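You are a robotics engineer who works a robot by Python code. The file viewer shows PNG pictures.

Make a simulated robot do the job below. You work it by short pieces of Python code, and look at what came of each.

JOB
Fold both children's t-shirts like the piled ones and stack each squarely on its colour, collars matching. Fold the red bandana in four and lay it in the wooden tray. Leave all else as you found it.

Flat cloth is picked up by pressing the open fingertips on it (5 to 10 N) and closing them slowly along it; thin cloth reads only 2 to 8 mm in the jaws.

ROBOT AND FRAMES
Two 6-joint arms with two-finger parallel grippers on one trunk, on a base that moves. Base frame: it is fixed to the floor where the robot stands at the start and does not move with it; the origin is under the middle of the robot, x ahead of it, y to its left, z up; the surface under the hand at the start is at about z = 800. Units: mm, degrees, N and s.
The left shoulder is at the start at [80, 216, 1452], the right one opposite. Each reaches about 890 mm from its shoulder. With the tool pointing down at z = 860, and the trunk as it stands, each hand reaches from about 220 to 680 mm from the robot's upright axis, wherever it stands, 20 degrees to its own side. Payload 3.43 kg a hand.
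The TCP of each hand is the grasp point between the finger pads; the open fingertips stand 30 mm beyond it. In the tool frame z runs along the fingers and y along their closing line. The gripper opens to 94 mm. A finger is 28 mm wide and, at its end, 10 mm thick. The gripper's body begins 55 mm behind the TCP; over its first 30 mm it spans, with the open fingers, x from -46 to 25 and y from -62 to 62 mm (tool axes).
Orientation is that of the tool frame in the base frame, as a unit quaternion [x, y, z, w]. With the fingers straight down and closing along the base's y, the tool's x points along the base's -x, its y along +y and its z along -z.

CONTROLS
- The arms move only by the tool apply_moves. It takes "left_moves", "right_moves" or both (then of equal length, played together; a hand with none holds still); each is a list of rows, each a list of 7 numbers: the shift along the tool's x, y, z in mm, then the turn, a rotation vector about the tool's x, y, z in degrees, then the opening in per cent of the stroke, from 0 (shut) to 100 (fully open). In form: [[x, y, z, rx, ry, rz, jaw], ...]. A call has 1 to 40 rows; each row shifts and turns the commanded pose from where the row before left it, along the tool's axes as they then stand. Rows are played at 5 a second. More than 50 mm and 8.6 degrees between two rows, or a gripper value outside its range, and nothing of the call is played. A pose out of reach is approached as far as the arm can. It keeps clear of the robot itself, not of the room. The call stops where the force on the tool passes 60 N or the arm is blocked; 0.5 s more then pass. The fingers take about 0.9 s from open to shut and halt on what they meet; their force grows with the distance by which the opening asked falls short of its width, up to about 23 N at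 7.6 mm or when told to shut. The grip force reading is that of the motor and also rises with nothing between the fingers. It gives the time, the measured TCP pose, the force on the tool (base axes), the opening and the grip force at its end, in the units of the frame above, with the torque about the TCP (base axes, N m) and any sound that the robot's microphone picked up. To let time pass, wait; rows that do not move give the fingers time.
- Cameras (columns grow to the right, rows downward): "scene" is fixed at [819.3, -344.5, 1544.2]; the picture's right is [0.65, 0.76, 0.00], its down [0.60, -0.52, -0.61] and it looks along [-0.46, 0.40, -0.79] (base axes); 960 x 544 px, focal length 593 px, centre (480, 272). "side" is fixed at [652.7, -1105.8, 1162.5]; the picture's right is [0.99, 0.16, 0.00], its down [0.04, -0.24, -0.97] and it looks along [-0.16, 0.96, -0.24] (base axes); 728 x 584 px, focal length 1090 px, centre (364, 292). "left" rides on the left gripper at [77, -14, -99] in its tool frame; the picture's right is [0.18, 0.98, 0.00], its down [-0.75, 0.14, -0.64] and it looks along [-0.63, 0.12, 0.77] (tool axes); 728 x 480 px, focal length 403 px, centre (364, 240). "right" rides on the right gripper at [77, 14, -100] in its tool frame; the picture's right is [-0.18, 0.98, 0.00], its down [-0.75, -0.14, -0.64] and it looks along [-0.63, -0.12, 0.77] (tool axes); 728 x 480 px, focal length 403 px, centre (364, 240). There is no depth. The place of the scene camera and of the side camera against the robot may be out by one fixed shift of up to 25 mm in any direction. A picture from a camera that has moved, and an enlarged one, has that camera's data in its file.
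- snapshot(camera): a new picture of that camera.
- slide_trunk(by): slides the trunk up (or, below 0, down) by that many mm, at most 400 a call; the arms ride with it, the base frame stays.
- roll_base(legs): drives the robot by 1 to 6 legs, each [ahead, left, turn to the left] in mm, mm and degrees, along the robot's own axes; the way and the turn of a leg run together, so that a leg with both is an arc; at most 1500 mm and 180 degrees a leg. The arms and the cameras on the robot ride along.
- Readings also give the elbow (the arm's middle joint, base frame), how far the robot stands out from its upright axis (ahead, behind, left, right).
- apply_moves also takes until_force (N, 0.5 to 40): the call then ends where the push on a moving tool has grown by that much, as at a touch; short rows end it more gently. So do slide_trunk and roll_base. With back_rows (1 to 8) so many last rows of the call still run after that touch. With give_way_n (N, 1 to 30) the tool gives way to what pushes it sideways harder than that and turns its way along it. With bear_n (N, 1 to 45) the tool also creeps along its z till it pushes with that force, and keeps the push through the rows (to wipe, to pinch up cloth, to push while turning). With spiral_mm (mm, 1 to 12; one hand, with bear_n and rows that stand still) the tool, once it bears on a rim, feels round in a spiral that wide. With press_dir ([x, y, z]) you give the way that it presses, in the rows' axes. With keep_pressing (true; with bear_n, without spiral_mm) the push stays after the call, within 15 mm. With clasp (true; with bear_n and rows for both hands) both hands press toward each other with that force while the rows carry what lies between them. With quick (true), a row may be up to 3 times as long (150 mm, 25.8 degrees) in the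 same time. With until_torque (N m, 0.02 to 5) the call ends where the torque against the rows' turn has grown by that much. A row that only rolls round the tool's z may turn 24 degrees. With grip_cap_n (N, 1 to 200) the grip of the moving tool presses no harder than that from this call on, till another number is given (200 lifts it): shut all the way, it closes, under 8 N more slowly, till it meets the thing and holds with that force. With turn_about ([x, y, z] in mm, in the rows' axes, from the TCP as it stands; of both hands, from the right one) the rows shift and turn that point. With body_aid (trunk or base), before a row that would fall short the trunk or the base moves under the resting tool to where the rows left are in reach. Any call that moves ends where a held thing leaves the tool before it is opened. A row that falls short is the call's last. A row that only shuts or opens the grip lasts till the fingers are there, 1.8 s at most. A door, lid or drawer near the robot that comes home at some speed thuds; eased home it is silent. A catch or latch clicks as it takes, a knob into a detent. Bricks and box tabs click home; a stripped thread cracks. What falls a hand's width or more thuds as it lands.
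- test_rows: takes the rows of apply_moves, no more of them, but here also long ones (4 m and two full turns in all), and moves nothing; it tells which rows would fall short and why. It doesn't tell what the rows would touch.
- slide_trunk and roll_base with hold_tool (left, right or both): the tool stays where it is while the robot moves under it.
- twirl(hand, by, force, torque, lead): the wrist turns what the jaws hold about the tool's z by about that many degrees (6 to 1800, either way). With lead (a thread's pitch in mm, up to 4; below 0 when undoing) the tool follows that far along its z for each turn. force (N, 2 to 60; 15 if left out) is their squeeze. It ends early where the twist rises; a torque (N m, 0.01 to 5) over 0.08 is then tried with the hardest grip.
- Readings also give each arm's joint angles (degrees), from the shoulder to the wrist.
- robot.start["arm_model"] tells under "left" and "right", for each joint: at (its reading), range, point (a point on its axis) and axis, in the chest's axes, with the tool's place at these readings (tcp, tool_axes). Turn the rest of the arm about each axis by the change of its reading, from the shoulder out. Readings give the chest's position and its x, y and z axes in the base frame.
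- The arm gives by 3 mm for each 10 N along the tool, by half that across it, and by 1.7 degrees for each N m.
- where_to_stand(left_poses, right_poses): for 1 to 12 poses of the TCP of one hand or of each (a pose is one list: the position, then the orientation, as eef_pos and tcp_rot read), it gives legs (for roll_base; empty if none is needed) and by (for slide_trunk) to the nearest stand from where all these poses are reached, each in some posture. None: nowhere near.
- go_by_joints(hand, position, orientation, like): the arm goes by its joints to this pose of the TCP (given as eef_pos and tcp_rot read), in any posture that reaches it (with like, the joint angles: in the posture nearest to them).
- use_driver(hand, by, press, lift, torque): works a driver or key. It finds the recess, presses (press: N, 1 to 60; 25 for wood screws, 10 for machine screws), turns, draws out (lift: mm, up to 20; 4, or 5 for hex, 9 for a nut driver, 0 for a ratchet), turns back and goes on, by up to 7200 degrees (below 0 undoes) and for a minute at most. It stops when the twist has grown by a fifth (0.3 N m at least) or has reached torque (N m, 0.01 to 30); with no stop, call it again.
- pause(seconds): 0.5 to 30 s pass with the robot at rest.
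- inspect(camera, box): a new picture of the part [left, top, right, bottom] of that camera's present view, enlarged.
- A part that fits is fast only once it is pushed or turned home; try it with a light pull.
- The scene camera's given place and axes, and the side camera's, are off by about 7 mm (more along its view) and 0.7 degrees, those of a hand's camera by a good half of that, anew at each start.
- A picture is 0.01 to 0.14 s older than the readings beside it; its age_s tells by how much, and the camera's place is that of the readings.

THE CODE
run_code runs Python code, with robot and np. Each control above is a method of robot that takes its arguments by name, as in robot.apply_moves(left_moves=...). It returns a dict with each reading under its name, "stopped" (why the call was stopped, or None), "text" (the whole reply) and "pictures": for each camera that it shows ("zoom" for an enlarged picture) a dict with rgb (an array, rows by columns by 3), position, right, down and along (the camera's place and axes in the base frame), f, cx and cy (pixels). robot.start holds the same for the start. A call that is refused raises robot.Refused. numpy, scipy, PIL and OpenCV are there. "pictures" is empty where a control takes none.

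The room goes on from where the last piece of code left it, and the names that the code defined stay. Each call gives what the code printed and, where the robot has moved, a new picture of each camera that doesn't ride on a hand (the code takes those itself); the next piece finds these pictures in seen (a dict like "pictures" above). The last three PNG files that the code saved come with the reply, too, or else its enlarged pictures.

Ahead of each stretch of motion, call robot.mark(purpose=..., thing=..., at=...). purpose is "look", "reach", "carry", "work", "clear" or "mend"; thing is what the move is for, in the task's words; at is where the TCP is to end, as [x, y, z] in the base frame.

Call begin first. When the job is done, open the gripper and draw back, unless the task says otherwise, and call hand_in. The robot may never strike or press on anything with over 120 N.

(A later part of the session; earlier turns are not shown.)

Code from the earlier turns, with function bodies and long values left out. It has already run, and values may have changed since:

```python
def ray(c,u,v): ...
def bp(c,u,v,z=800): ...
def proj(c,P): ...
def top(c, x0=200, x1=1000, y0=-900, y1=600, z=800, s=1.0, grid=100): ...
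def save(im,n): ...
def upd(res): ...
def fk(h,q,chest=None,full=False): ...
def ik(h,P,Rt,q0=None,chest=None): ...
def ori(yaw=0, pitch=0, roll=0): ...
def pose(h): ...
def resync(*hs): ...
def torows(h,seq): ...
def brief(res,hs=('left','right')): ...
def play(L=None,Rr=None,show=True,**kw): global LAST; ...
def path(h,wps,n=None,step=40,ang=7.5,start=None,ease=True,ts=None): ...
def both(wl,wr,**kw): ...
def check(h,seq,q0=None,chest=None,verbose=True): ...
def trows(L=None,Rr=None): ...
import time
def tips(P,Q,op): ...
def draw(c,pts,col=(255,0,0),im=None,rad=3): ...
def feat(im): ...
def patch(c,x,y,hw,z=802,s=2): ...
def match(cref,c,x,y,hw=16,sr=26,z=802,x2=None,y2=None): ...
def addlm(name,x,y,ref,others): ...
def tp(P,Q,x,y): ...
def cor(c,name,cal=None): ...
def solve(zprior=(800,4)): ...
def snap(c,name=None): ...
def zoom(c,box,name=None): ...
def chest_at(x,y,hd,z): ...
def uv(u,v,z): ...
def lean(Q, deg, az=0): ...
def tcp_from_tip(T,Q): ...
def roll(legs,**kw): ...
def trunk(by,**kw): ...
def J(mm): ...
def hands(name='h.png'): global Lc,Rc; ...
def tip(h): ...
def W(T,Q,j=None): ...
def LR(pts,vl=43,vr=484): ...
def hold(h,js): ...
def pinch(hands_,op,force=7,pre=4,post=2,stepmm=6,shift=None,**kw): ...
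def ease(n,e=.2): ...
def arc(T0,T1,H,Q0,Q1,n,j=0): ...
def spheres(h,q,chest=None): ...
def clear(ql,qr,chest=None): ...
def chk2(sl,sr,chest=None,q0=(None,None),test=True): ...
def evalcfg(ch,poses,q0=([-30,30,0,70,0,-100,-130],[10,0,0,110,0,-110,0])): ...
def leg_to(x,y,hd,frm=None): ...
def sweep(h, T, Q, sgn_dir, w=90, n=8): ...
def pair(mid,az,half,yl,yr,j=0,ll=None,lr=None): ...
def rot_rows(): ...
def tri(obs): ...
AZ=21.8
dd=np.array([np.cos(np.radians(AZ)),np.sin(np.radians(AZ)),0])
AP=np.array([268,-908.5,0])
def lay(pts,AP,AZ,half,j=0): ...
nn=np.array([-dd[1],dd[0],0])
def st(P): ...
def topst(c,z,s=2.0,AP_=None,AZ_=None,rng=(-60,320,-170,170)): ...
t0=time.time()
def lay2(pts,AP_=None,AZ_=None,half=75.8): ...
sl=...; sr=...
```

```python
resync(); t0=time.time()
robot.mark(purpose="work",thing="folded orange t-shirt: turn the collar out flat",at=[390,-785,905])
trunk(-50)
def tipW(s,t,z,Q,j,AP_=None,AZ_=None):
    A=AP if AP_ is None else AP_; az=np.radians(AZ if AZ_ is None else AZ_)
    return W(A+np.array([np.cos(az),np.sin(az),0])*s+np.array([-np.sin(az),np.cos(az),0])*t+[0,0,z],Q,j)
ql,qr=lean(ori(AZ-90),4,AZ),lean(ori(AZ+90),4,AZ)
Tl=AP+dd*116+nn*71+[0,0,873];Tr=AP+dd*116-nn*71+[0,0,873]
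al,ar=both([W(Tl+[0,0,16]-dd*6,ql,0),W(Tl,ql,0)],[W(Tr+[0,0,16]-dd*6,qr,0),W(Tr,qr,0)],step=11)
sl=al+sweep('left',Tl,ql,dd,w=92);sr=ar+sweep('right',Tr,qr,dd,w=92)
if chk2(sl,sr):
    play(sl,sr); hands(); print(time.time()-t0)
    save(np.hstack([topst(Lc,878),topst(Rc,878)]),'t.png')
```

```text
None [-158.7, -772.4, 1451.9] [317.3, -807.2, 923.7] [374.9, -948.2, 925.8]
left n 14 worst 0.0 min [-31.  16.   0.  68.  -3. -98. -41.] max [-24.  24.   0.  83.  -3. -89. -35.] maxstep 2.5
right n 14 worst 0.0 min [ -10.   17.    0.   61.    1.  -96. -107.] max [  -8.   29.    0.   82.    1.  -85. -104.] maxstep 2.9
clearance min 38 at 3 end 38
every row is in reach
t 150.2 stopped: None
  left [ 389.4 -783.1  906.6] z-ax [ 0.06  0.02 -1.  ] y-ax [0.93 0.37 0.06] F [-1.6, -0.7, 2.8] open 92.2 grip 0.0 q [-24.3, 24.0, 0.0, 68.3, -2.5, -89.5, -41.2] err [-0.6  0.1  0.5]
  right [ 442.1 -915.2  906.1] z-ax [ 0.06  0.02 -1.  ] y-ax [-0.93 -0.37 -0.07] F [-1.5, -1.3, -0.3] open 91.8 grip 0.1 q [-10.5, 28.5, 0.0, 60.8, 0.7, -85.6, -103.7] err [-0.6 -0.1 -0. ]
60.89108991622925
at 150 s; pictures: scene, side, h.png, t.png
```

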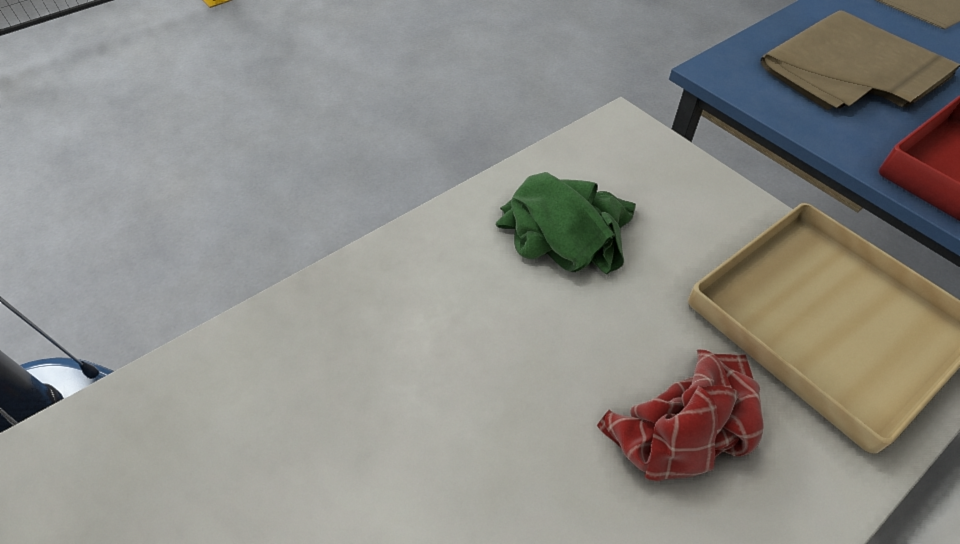

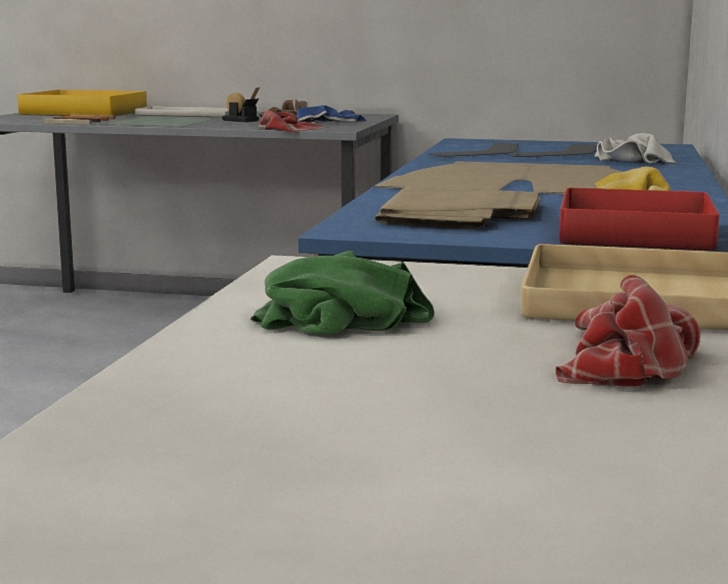

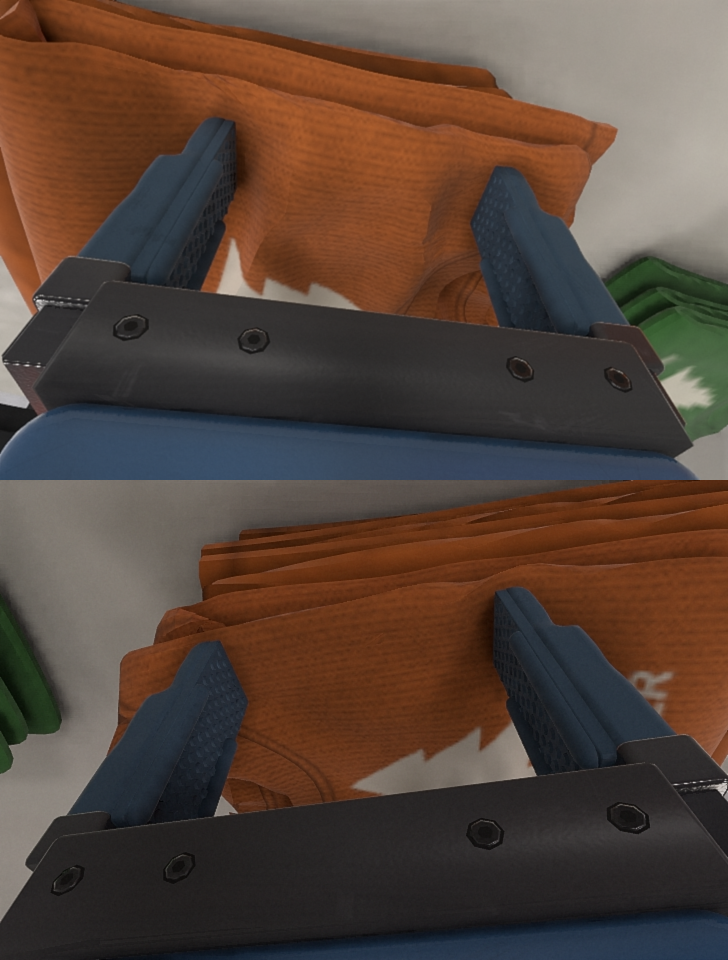

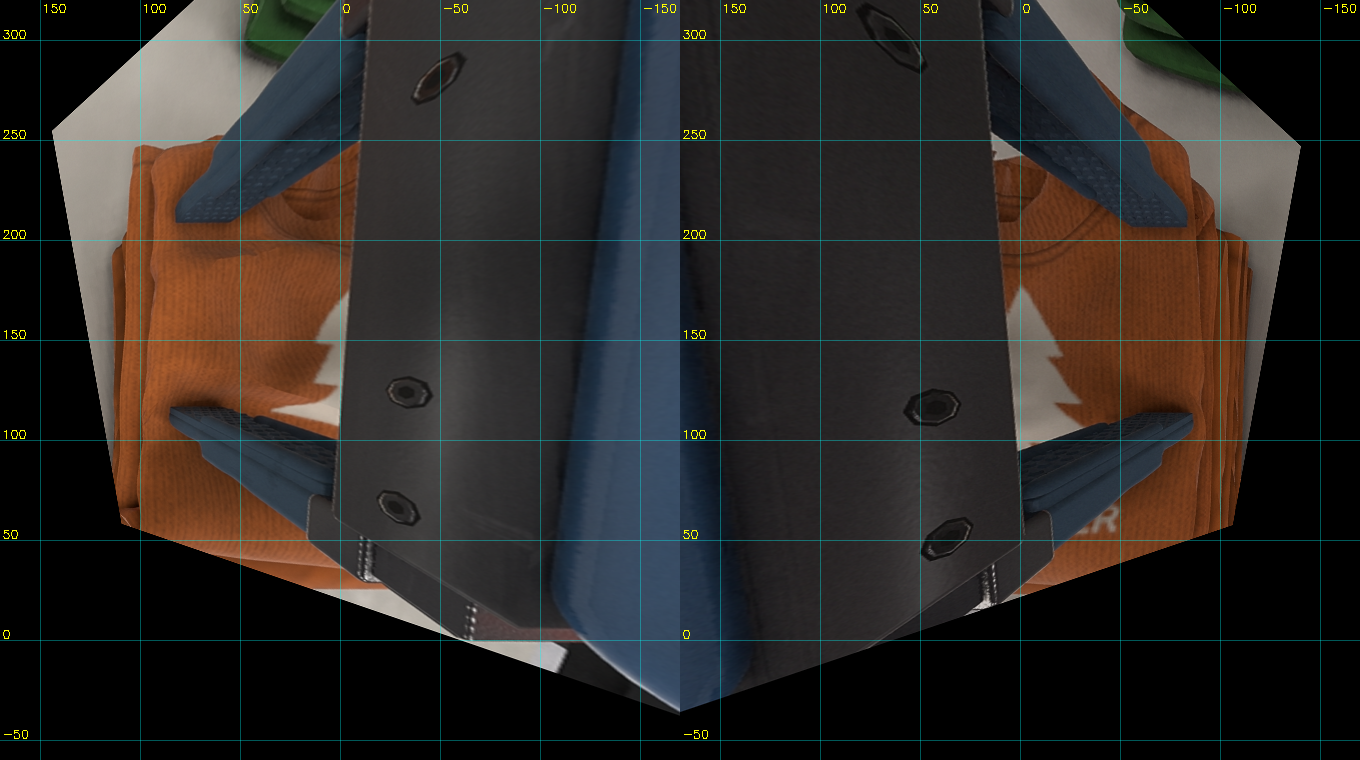

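```python
resync(); t0=time.time()
robot.mark(purpose="work",thing="folded orange t-shirt: square it on the pile",at=[364,-793,903])
L_a,R_a=Lc,Rc
ql,qr=lean(ori(AZ-90),0,AZ),lean(ori(AZ+90),0,AZ)
print(st(tip('left')),st(tip('right')))
sl=[tipW(162,71,874,lean(ql,2,AZ),J(92))]+[tipW(162-d,71,873,ql,J(92)) for d in(0,3,8,13,15)]
sr=[tipW(162,-71,874,lean(qr,2,AZ),J(92))]+[tipW(162-d,-71,871.5,qr,J(92)) for d in(0,3,8,13,15)]
play(sl,sr); hands(); print(time.time()-t0)
save(np.vstack([np.hstack([topst(L_a,850,rng=(20,300,-170,170)),topst(R_a,850,rng=(20,300,-170,170))]),np.hstack([topst(Lc,850,rng=(20,300,-170,170)),topst(Rc,850,rng=(20,300,-170,170))])]),'t.png')
```

```text
[161.  71. 877.] [161. -71. 876.]
t 151.8 stopped: None
  left [ 379.9 -787.1  903.6] z-ax [ 0.01  0.   -1.  ] y-ax [0.93 0.37 0.01] F [2.7, 0.7, 3.5] open 91.8 grip 0.1 q [-24.4, 24.4, 0.0, 67.2, -0.5, -91.2, -41.1] err [1.8 0.9 0.6]
  right [ 432.2 -919.3  902.2] z-ax [ 0.01  0.   -1.  ] y-ax [-0.93 -0.37 -0.01] F [1.8, 0.4, 0.8] open 91.8 grip 0.0 q [-10.4, 28.8, 0.0, 59.7, 0.0, -88.0, -104.1] err [1.3 0.5 0.7]
25.193939447402954
at 152 s; pictures: scene, side, h.png, t.png
```

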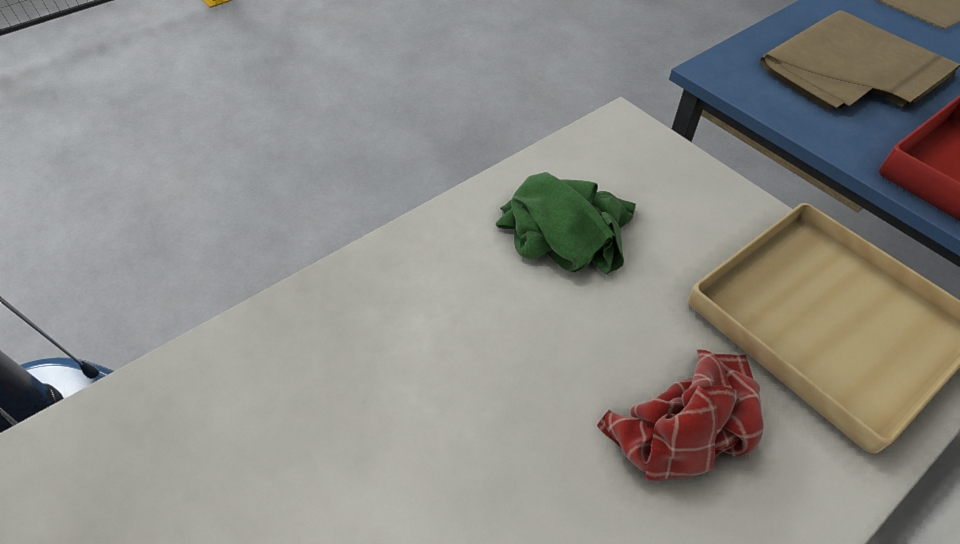

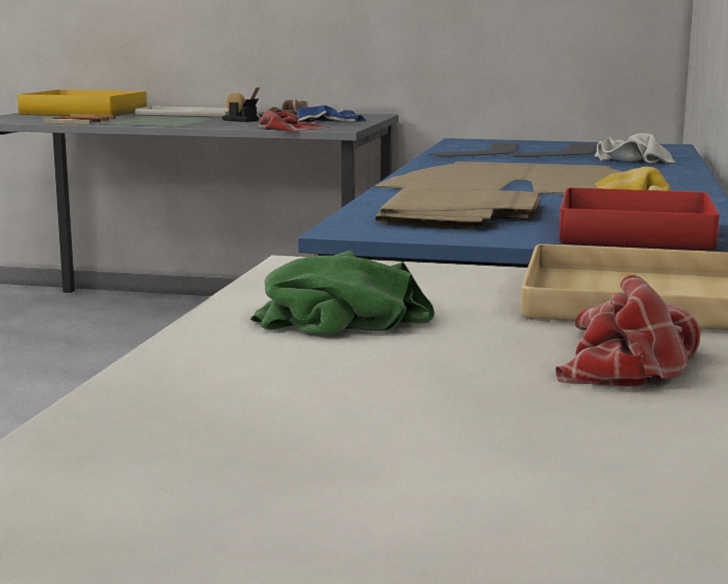

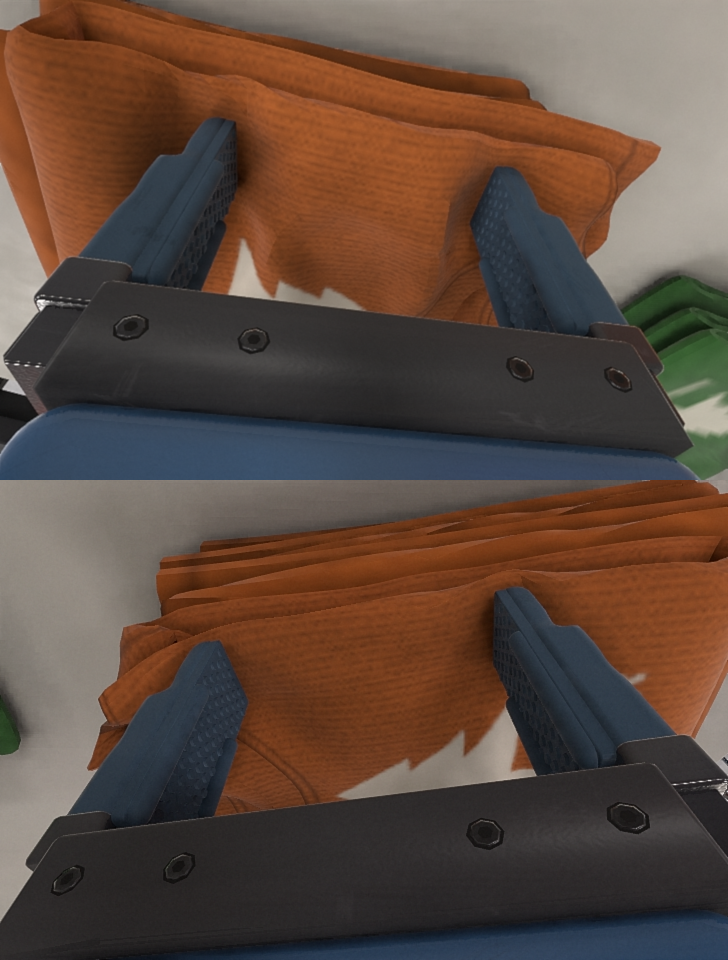

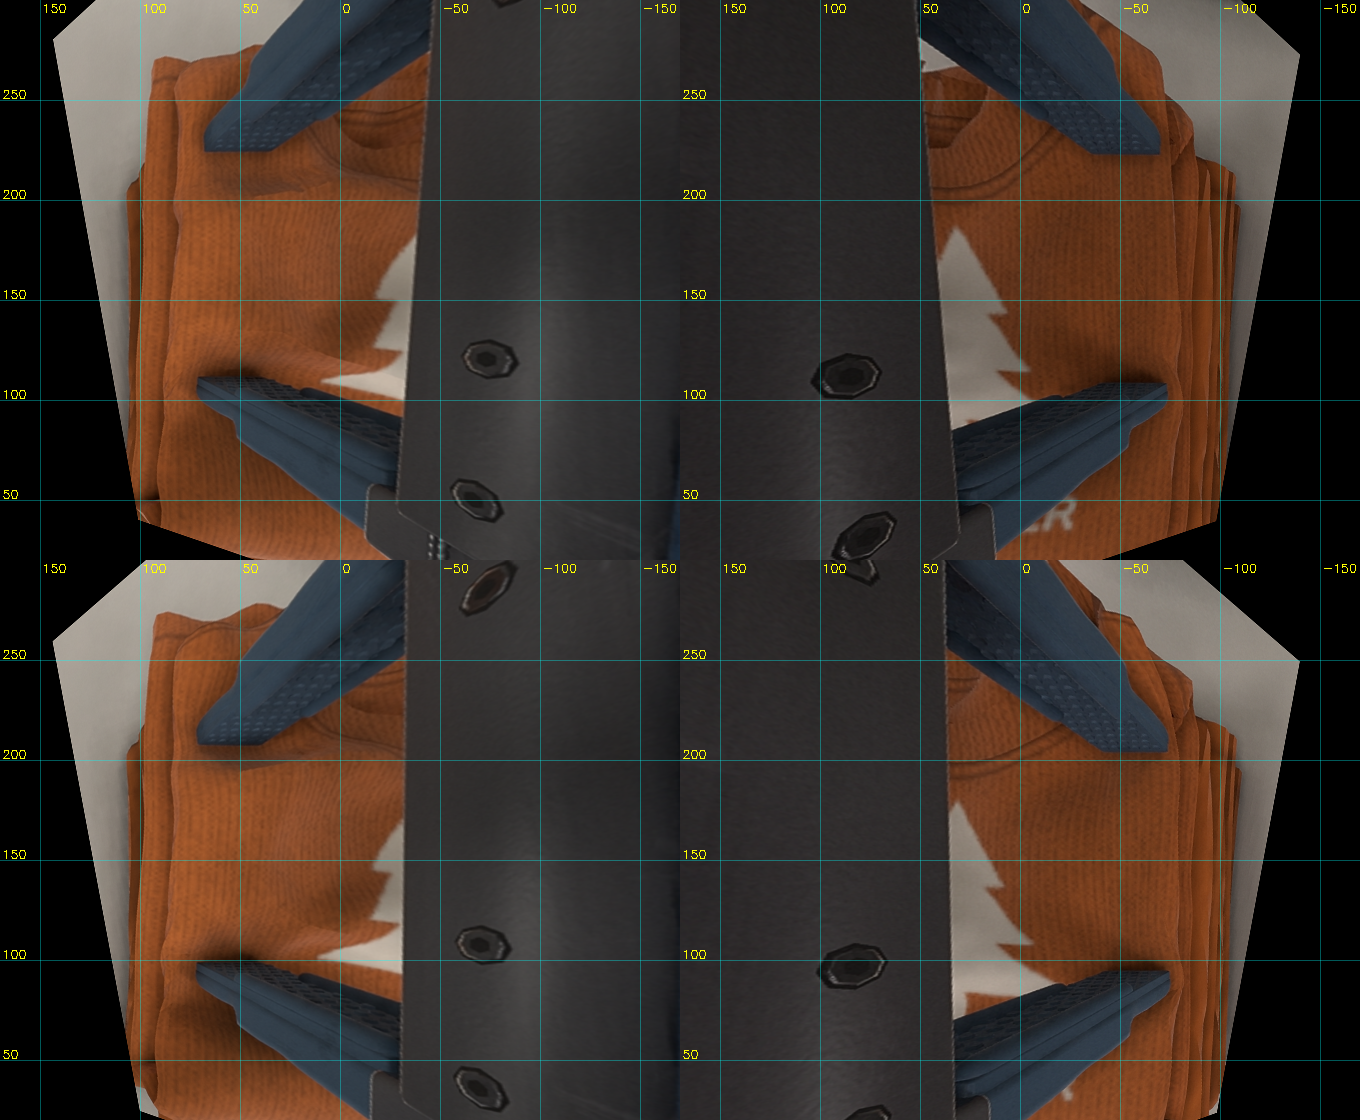

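```python
resync(); t0=time.time()
robot.mark(purpose="clear",thing="folded orange t-shirt",at=[340,-780,1010])
sl,sr=both([tipW(147,71,900,ql,J(92)),tipW(135,85,985,lean(ql,6,AZ),100)],[tipW(147,-71,900,qr,J(92)),tipW(135,-85,985,lean(qr,6,AZ),100)],step=28)
if chk2(sl,sr):
    play(sl,sr); hands(); print(time.time()-t0)
    save(np.hstack([topst(Lc,875),topst(Rc,875)]),'t.png')
```

```text
left n 5 worst 0.0 min [ -27.   21.    0.   69.   -5. -110.  -41.] max [-24.  24.   0.  93.  -0. -94. -41.] maxstep 7.3
right n 5 worst 0.0 min [ -10.   24.    0.   62.    0. -106. -106.] max [  -8.   29.    0.   87.    2.  -91. -104.] maxstep 7.9
clearance min 38 at 0 end 66
every row is in reach
t 153.8 stopped: None
  left [ 357.7 -782.  1013.5] z-ax [ 0.1   0.04 -0.99] y-ax [0.93 0.36 0.1 ] F [-0.3, -1.1, 0.2] open 91.8 grip 0.1 q [-26.9, 20.4, 0.0, 93.0, -5.2, -109.7, -40.9] err [-1.2 -1.4 -1.3]
  right [ 421.5 -939.  1013.8] z-ax [ 0.09  0.03 -1.  ] y-ax [-0.92 -0.37 -0.1 ] F [-0.3, -0.5, -0.5] open 91.8 grip 0.0 q [-7.9, 24.4, 0.0, 86.9, 1.5, -105.9, -105.9] err [-0.5 -0.5 -1. ]
17.672257661819458
at 154 s; pictures: scene, side, h.png, t.png
```

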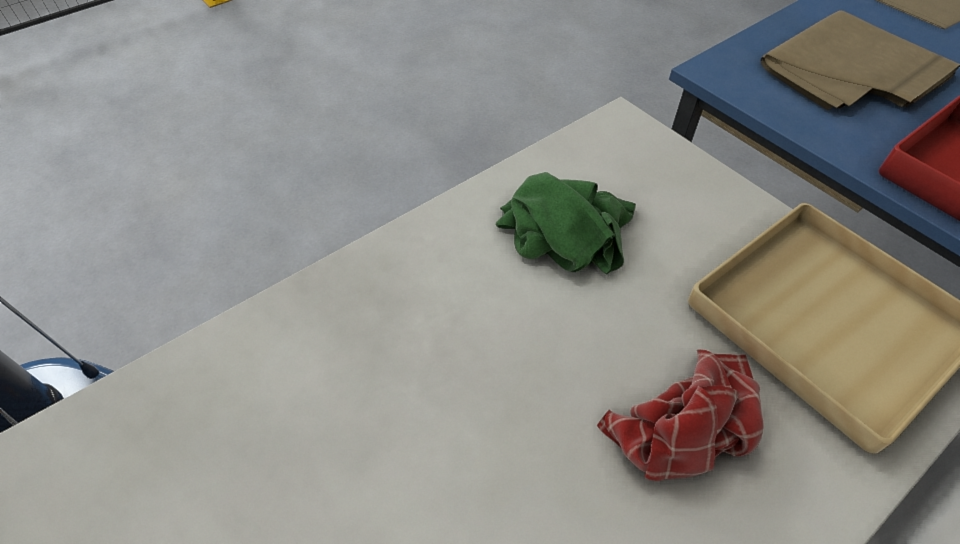

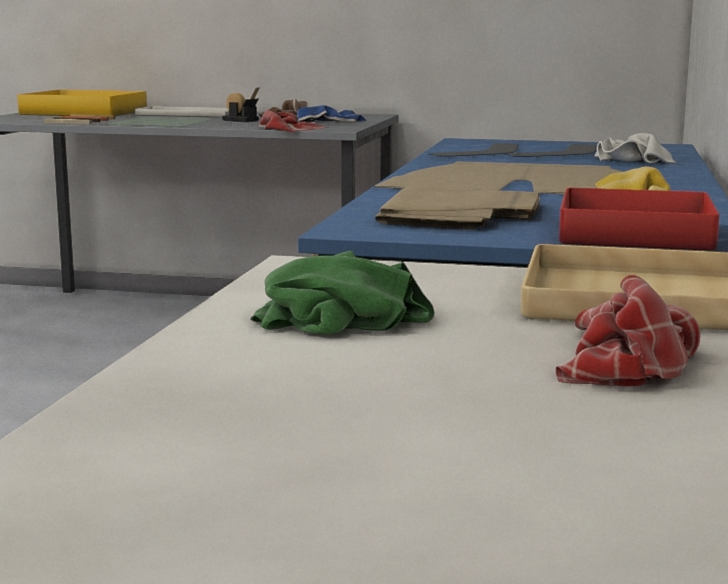

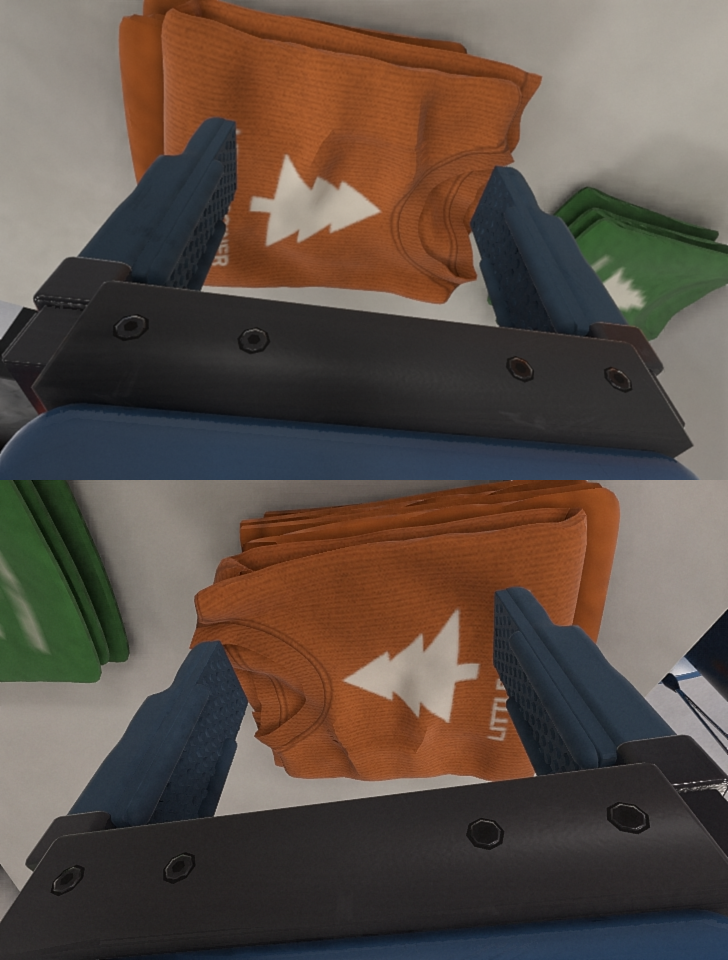

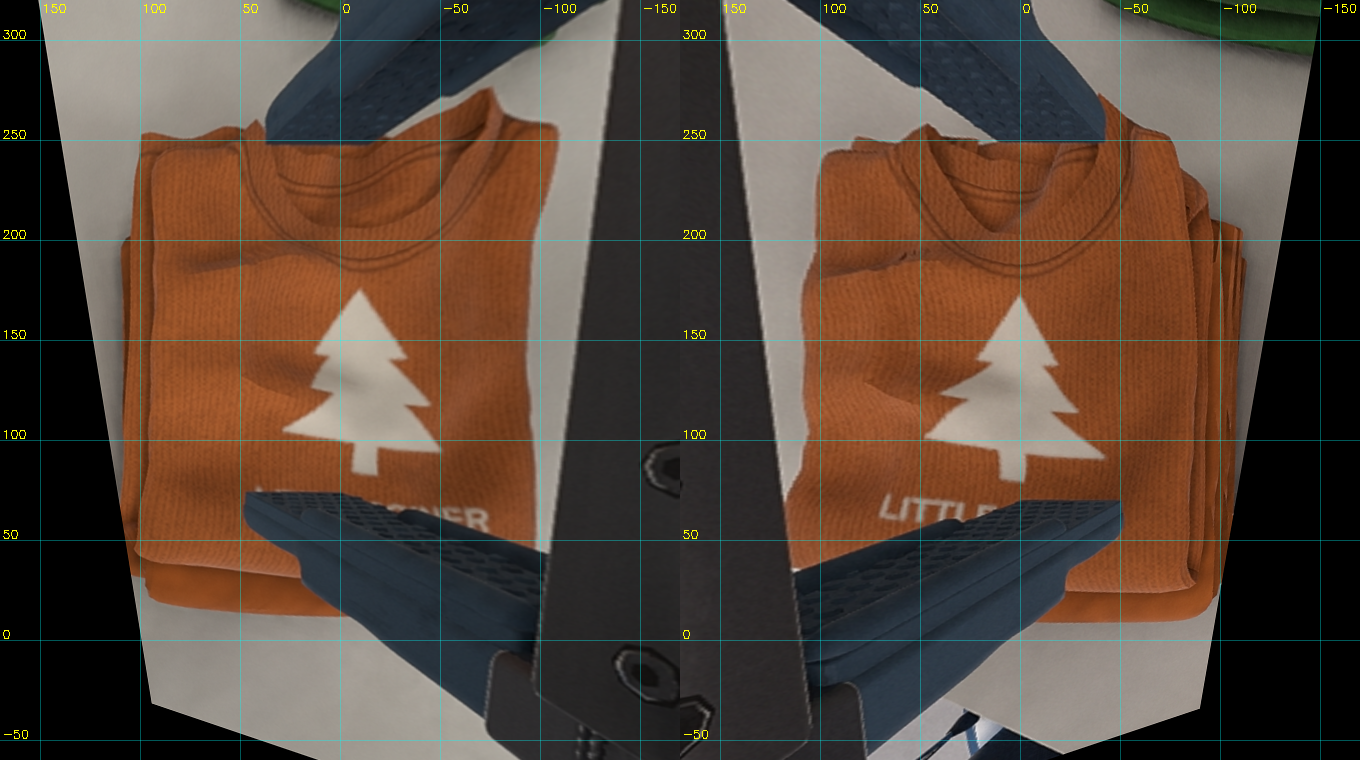

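```python
resync(); t0=time.time()
robot.mark(purpose="mend",thing="folded orange t-shirt: draw it square on the pile",at=[280,-836,905])
ql,qr=lean(ori(AZ-90),19,AZ),lean(ori(AZ+90),19,AZ)
sl,sr=both([tipW(44,66,915,ql,J(34))],[tipW(34,-66,915,qr,J(34))],step=28)
if chk2(sl,sr):
    play(sl,sr); hands(); print(time.time()-t0)
    save(np.hstack([topst(Lc,872,rng=(-60,200,-170,170)),topst(Rc,872,rng=(-60,200,-170,170))]),'t.png')
```

```text
left n 6 worst 0.0 min [ -44.    9.    0.   93.  -18. -109.  -40.] max [-28.  19.   0.  95.  -6. -96. -25.] maxstep 3.9
right n 6 worst 0.0 min [  -8.   -2.    0.   89.    2. -105. -110.] max [  -4.   22.    0.  107.    7.  -88. -106.] maxstep 5.9
clearance min 28 at 5 end 28
every row is in reach
t 155.7 stopped: None
  left [ 276.  -834.3  943.1] z-ax [ 0.3   0.12 -0.95] y-ax [0.88 0.35 0.32] F [-0.1, 0.2, -0.6] open 34.2 grip 0.0 q [-44.0, 9.1, 0.0, 94.3, -17.6, -95.9, -24.5] err [ 0.7  0.2 -0.3]
  right [ 316.1 -960.3  943.5] z-ax [ 0.3   0.12 -0.95] y-ax [-0.88 -0.35 -0.33] F [-1.8, 0.4, -1.1] open 33.9 grip 0.1 q [-3.6, -1.7, 0.0, 107.2, 6.7, -87.7, -109.9] err [1.1 0.5 0.1]
5.224233150482178
at 156 s; pictures: scene, side, h.png, t.png
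```

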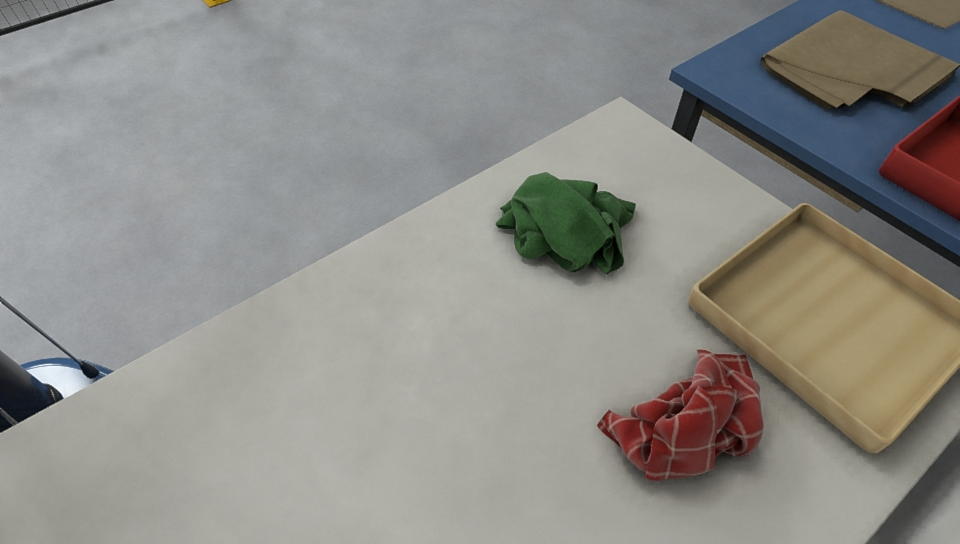

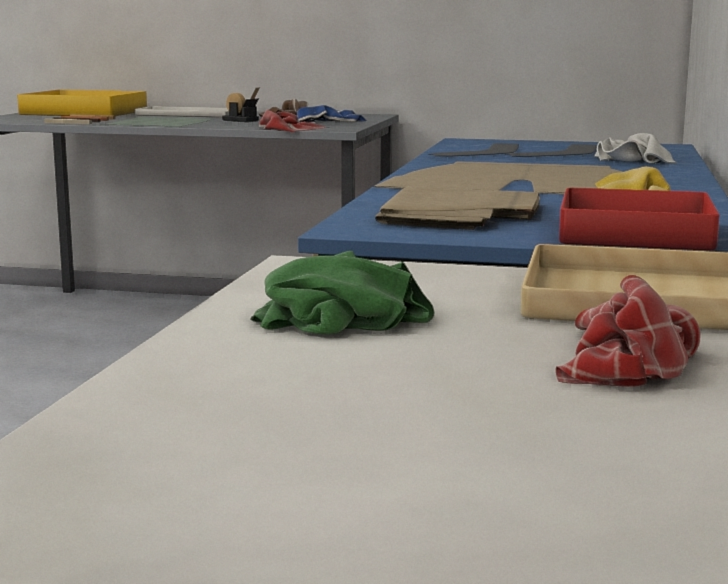

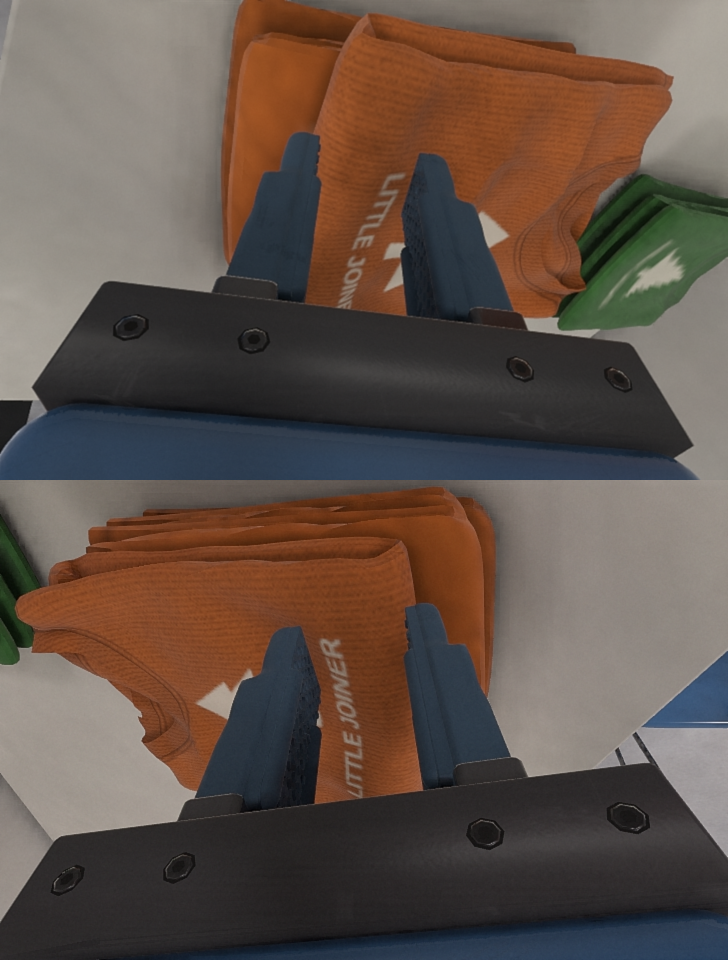

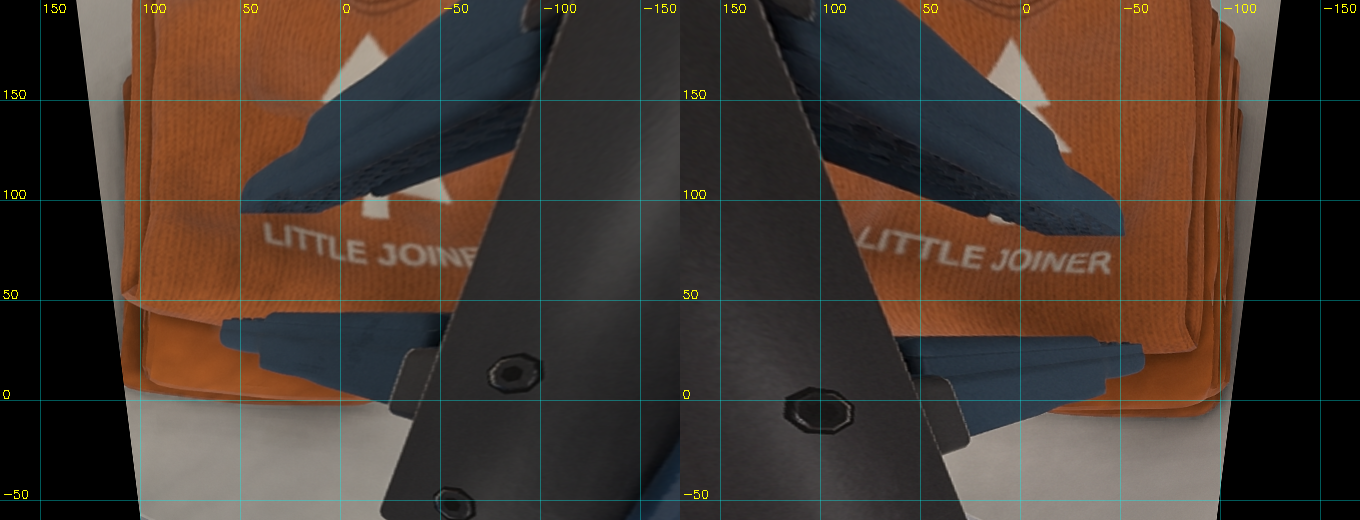

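```python
resync(); t0=time.time()
ql,qr=lean(ori(AZ-90),15,AZ),lean(ori(AZ+90),15,AZ)
def scoop(s,t,z,Q,op,AP_=None,AZ_=None,end=12,n=4):
    p0=tipW(s,t,z,Q,0,AP_,AZ_)[0]; az=np.radians(AZ if AZ_ is None else AZ_)
    c=Q.apply([0,1,0]); c=c*np.sign(c@np.array([np.cos(az),np.sin(az),0]))
    ws=list(np.linspace(op,15,n)[1:])+[0,0,0,0]; out=[]; prev=op
    for w in ws:
        out.append((p0+c*(op-max(prev,end))/2,Q,J(w))); prev=w
    return out
al,ar=both([tipW(50,66,884,ql,J(34)),tipW(53,66,866.5,ql,J(34))],[tipW(35,-66,884,qr,J(34)),tipW(38,-66,866,qr,J(34))],step=12)
sl=al+scoop(53,66,866.5,ql,34);sr=ar+scoop(38,-66,866,qr,34)
if chk2(sl,sr):
    play(sl,sr); hands(); print(time.time()-t0)
    a=zoom('right',[240,30,480,190]); b=zoom('left',[250,30,490,190]); save(np.vstack([b['rgb'],a['rgb']]),'z.png')
```

```text
left n 12 worst 0.0 min [-43.   9.   0.  84. -17. -95. -26.] max [-40.  11.   0.  93. -13. -89. -25.] maxstep 2.6
right n 12 worst 0.0 min [  -5.   -1.    0.   95.    5.  -87. -110.] max [  -4.    2.    0.  106.    6.  -83. -109.] maxstep 3.0
clearance min 28 at 0 end 29
every row is in reach
t 158.9 stopped: None
  left [ 293.  -827.5  901.8] z-ax [ 0.24  0.09 -0.97] y-ax [0.9  0.36 0.26] F [-3.1, -1.6, 6.8] open 8.3 grip 23.1 q [-39.7, 10.9, 0.0, 85.0, -13.3, -89.1, -26.4] err [-2.4 -1.   3.5]
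  right [ 328.3 -955.1  901.9] z-ax [ 0.24  0.1  -0.96] y-ax [-0.89 -0.36 -0.26] F [-3.3, -0.2, 7.8] open 7.7 grip 15.5 q [-5.0, 1.9, 0.0, 96.1, 5.2, -83.7, -109.5] err [-2.1 -0.5  4.1]
28.999408960342407
at 159 s; pictures: scene, side, h.png, z.png
```

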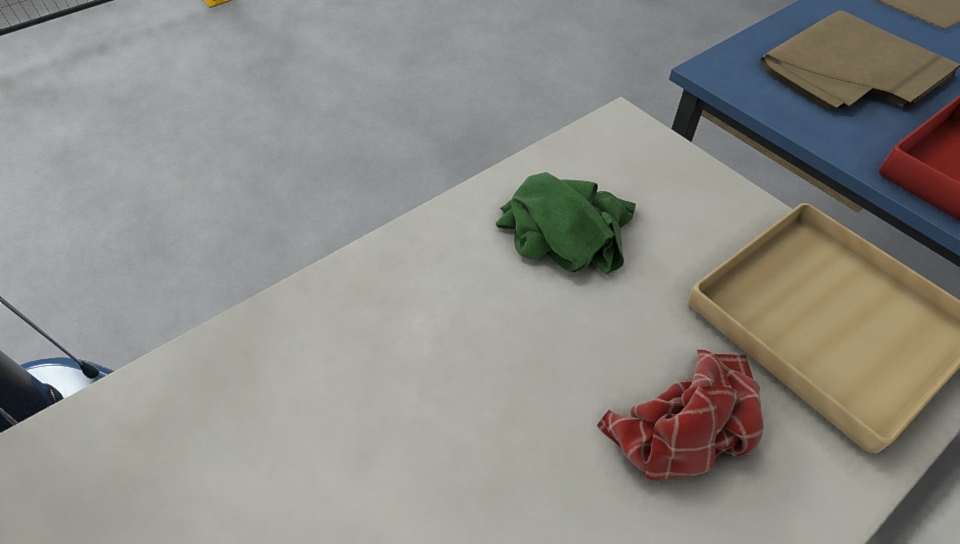

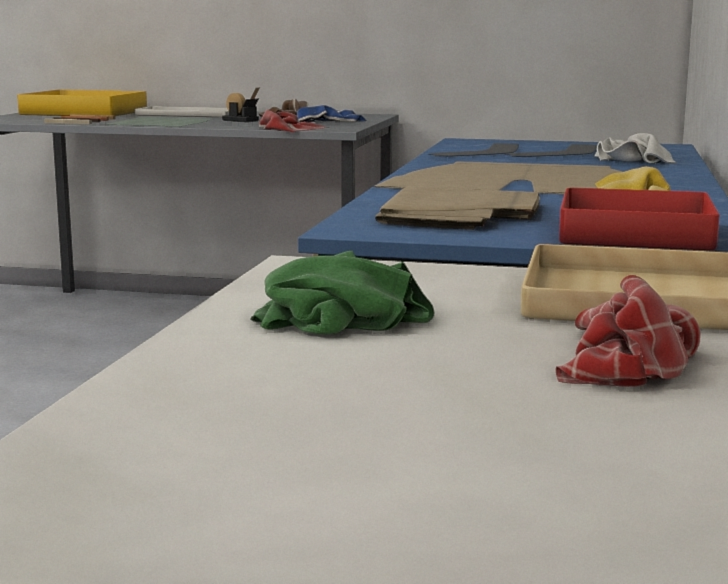

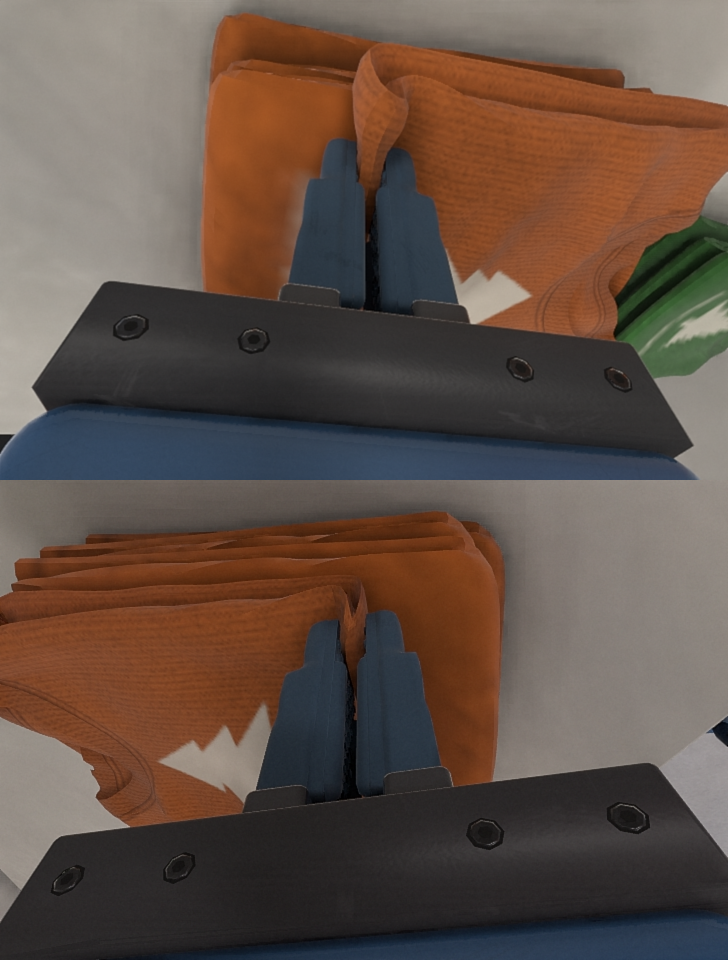

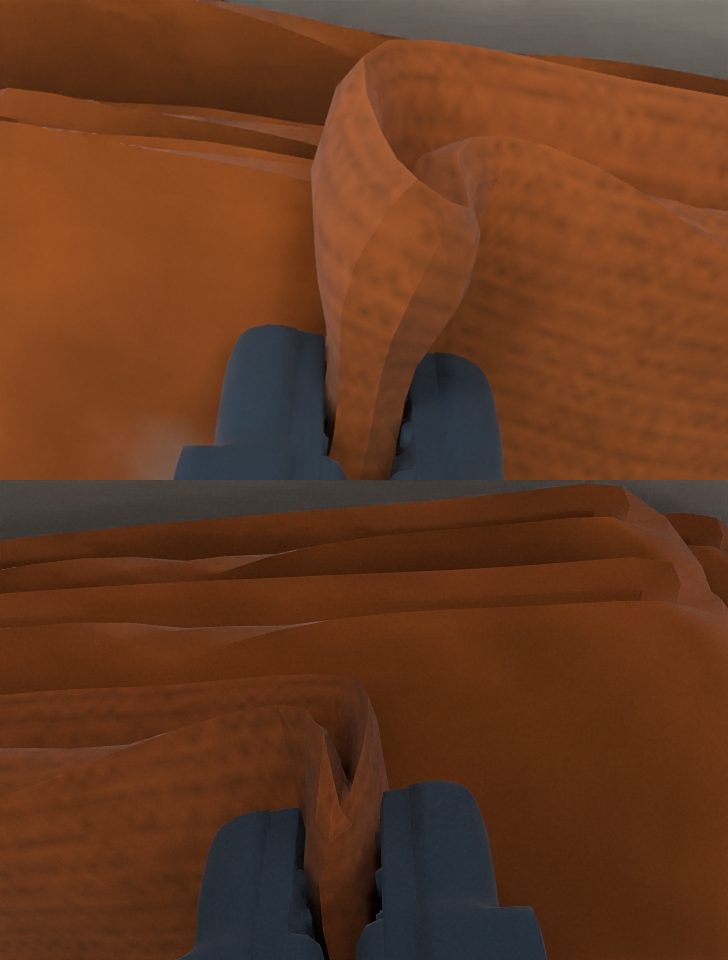

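```python
t0=time.time()
print(st(tip('left')),st(tip('right')))
ql2,qr2=lean(ori(AZ-90),30,AZ),lean(ori(AZ+90),30,AZ)
sl,sr=both([tipW(61,66,880,lean(ori(AZ-90),17,AZ),0),tipW(40,62,884,lean(ori(AZ-90),25,AZ),0),tipW(21,59,879,ql2,0)],[tipW(46,-66,880,lean(ori(AZ+90),17,AZ),0),tipW(31,-70,884,lean(ori(AZ+90),25,AZ),0),tipW(17,-73,879,qr2,0)],n=None,step=8,ang=3) if False else (None,None)
wl=[tipW(61,66,880,lean(ori(AZ-90),17,AZ),0),tipW(40,62,884,lean(ori(AZ-90),23,AZ),0),tipW(21,59,879,lean(ori(AZ-90),26,AZ),0)]
wr=[tipW(46,-66,880,lean(ori(AZ+90),17,AZ),0),tipW(31,-70,884,lean(ori(AZ+90),23,AZ),0),tipW(17,-73,879,lean(ori(AZ+90),26,AZ),0)]
sl=path('left',wl,n=9,ts=[.25,.62,1]);sr=path('right',wr,n=9,ts=[.25,.62,1])
if chk2(sl,sr):
    play(sl,sr); hands(); print(time.time()-t0)
    save(np.hstack([topst(Lc,872),topst(Rc,872)]),'t.png')
```

```text
[ 61.  66. 873.] [ 47. -66. 873.]
left n 9 worst 0.0 min [-51.   8.   0.  84. -25. -89. -27.] max [-40.  11.   0.  88. -14. -88. -16.] maxstep 2.4
right n 9 worst 0.0 min [  -5.   -8.    0.   95.    5.  -83. -116.] max [   1.    2.    0.  105.   11.  -73. -109.] maxstep 2.1
clearance min 25 at 8 end 25
every row is in reach
t 161.2 stopped: None
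  left [ 252.9 -851.5  906.8] z-ax [ 0.41  0.16 -0.9 ] y-ax [0.83 0.33 0.44] F [1.8, 0.0, -0.6] open 7.7 grip 22.4 q [-51.1, 7.3, 0.0, 88.3, -25.2, -88.7, -15.6] err [-0.5 -0.7  0.8]
  right [ 298.1 -974.5  906.3] z-ax [ 0.41  0.17 -0.9 ] y-ax [-0.83 -0.33 -0.44] F [1.0, 0.4, 0.2] open 7.0 grip 14.6 q [0.7, -8.4, 0.0, 105.5, 11.4, -73.4, -116.2] err [-0.6  0.4  0.3]
25.60738492012024
at 161 s; pictures: scene, side, h.png, t.png
```

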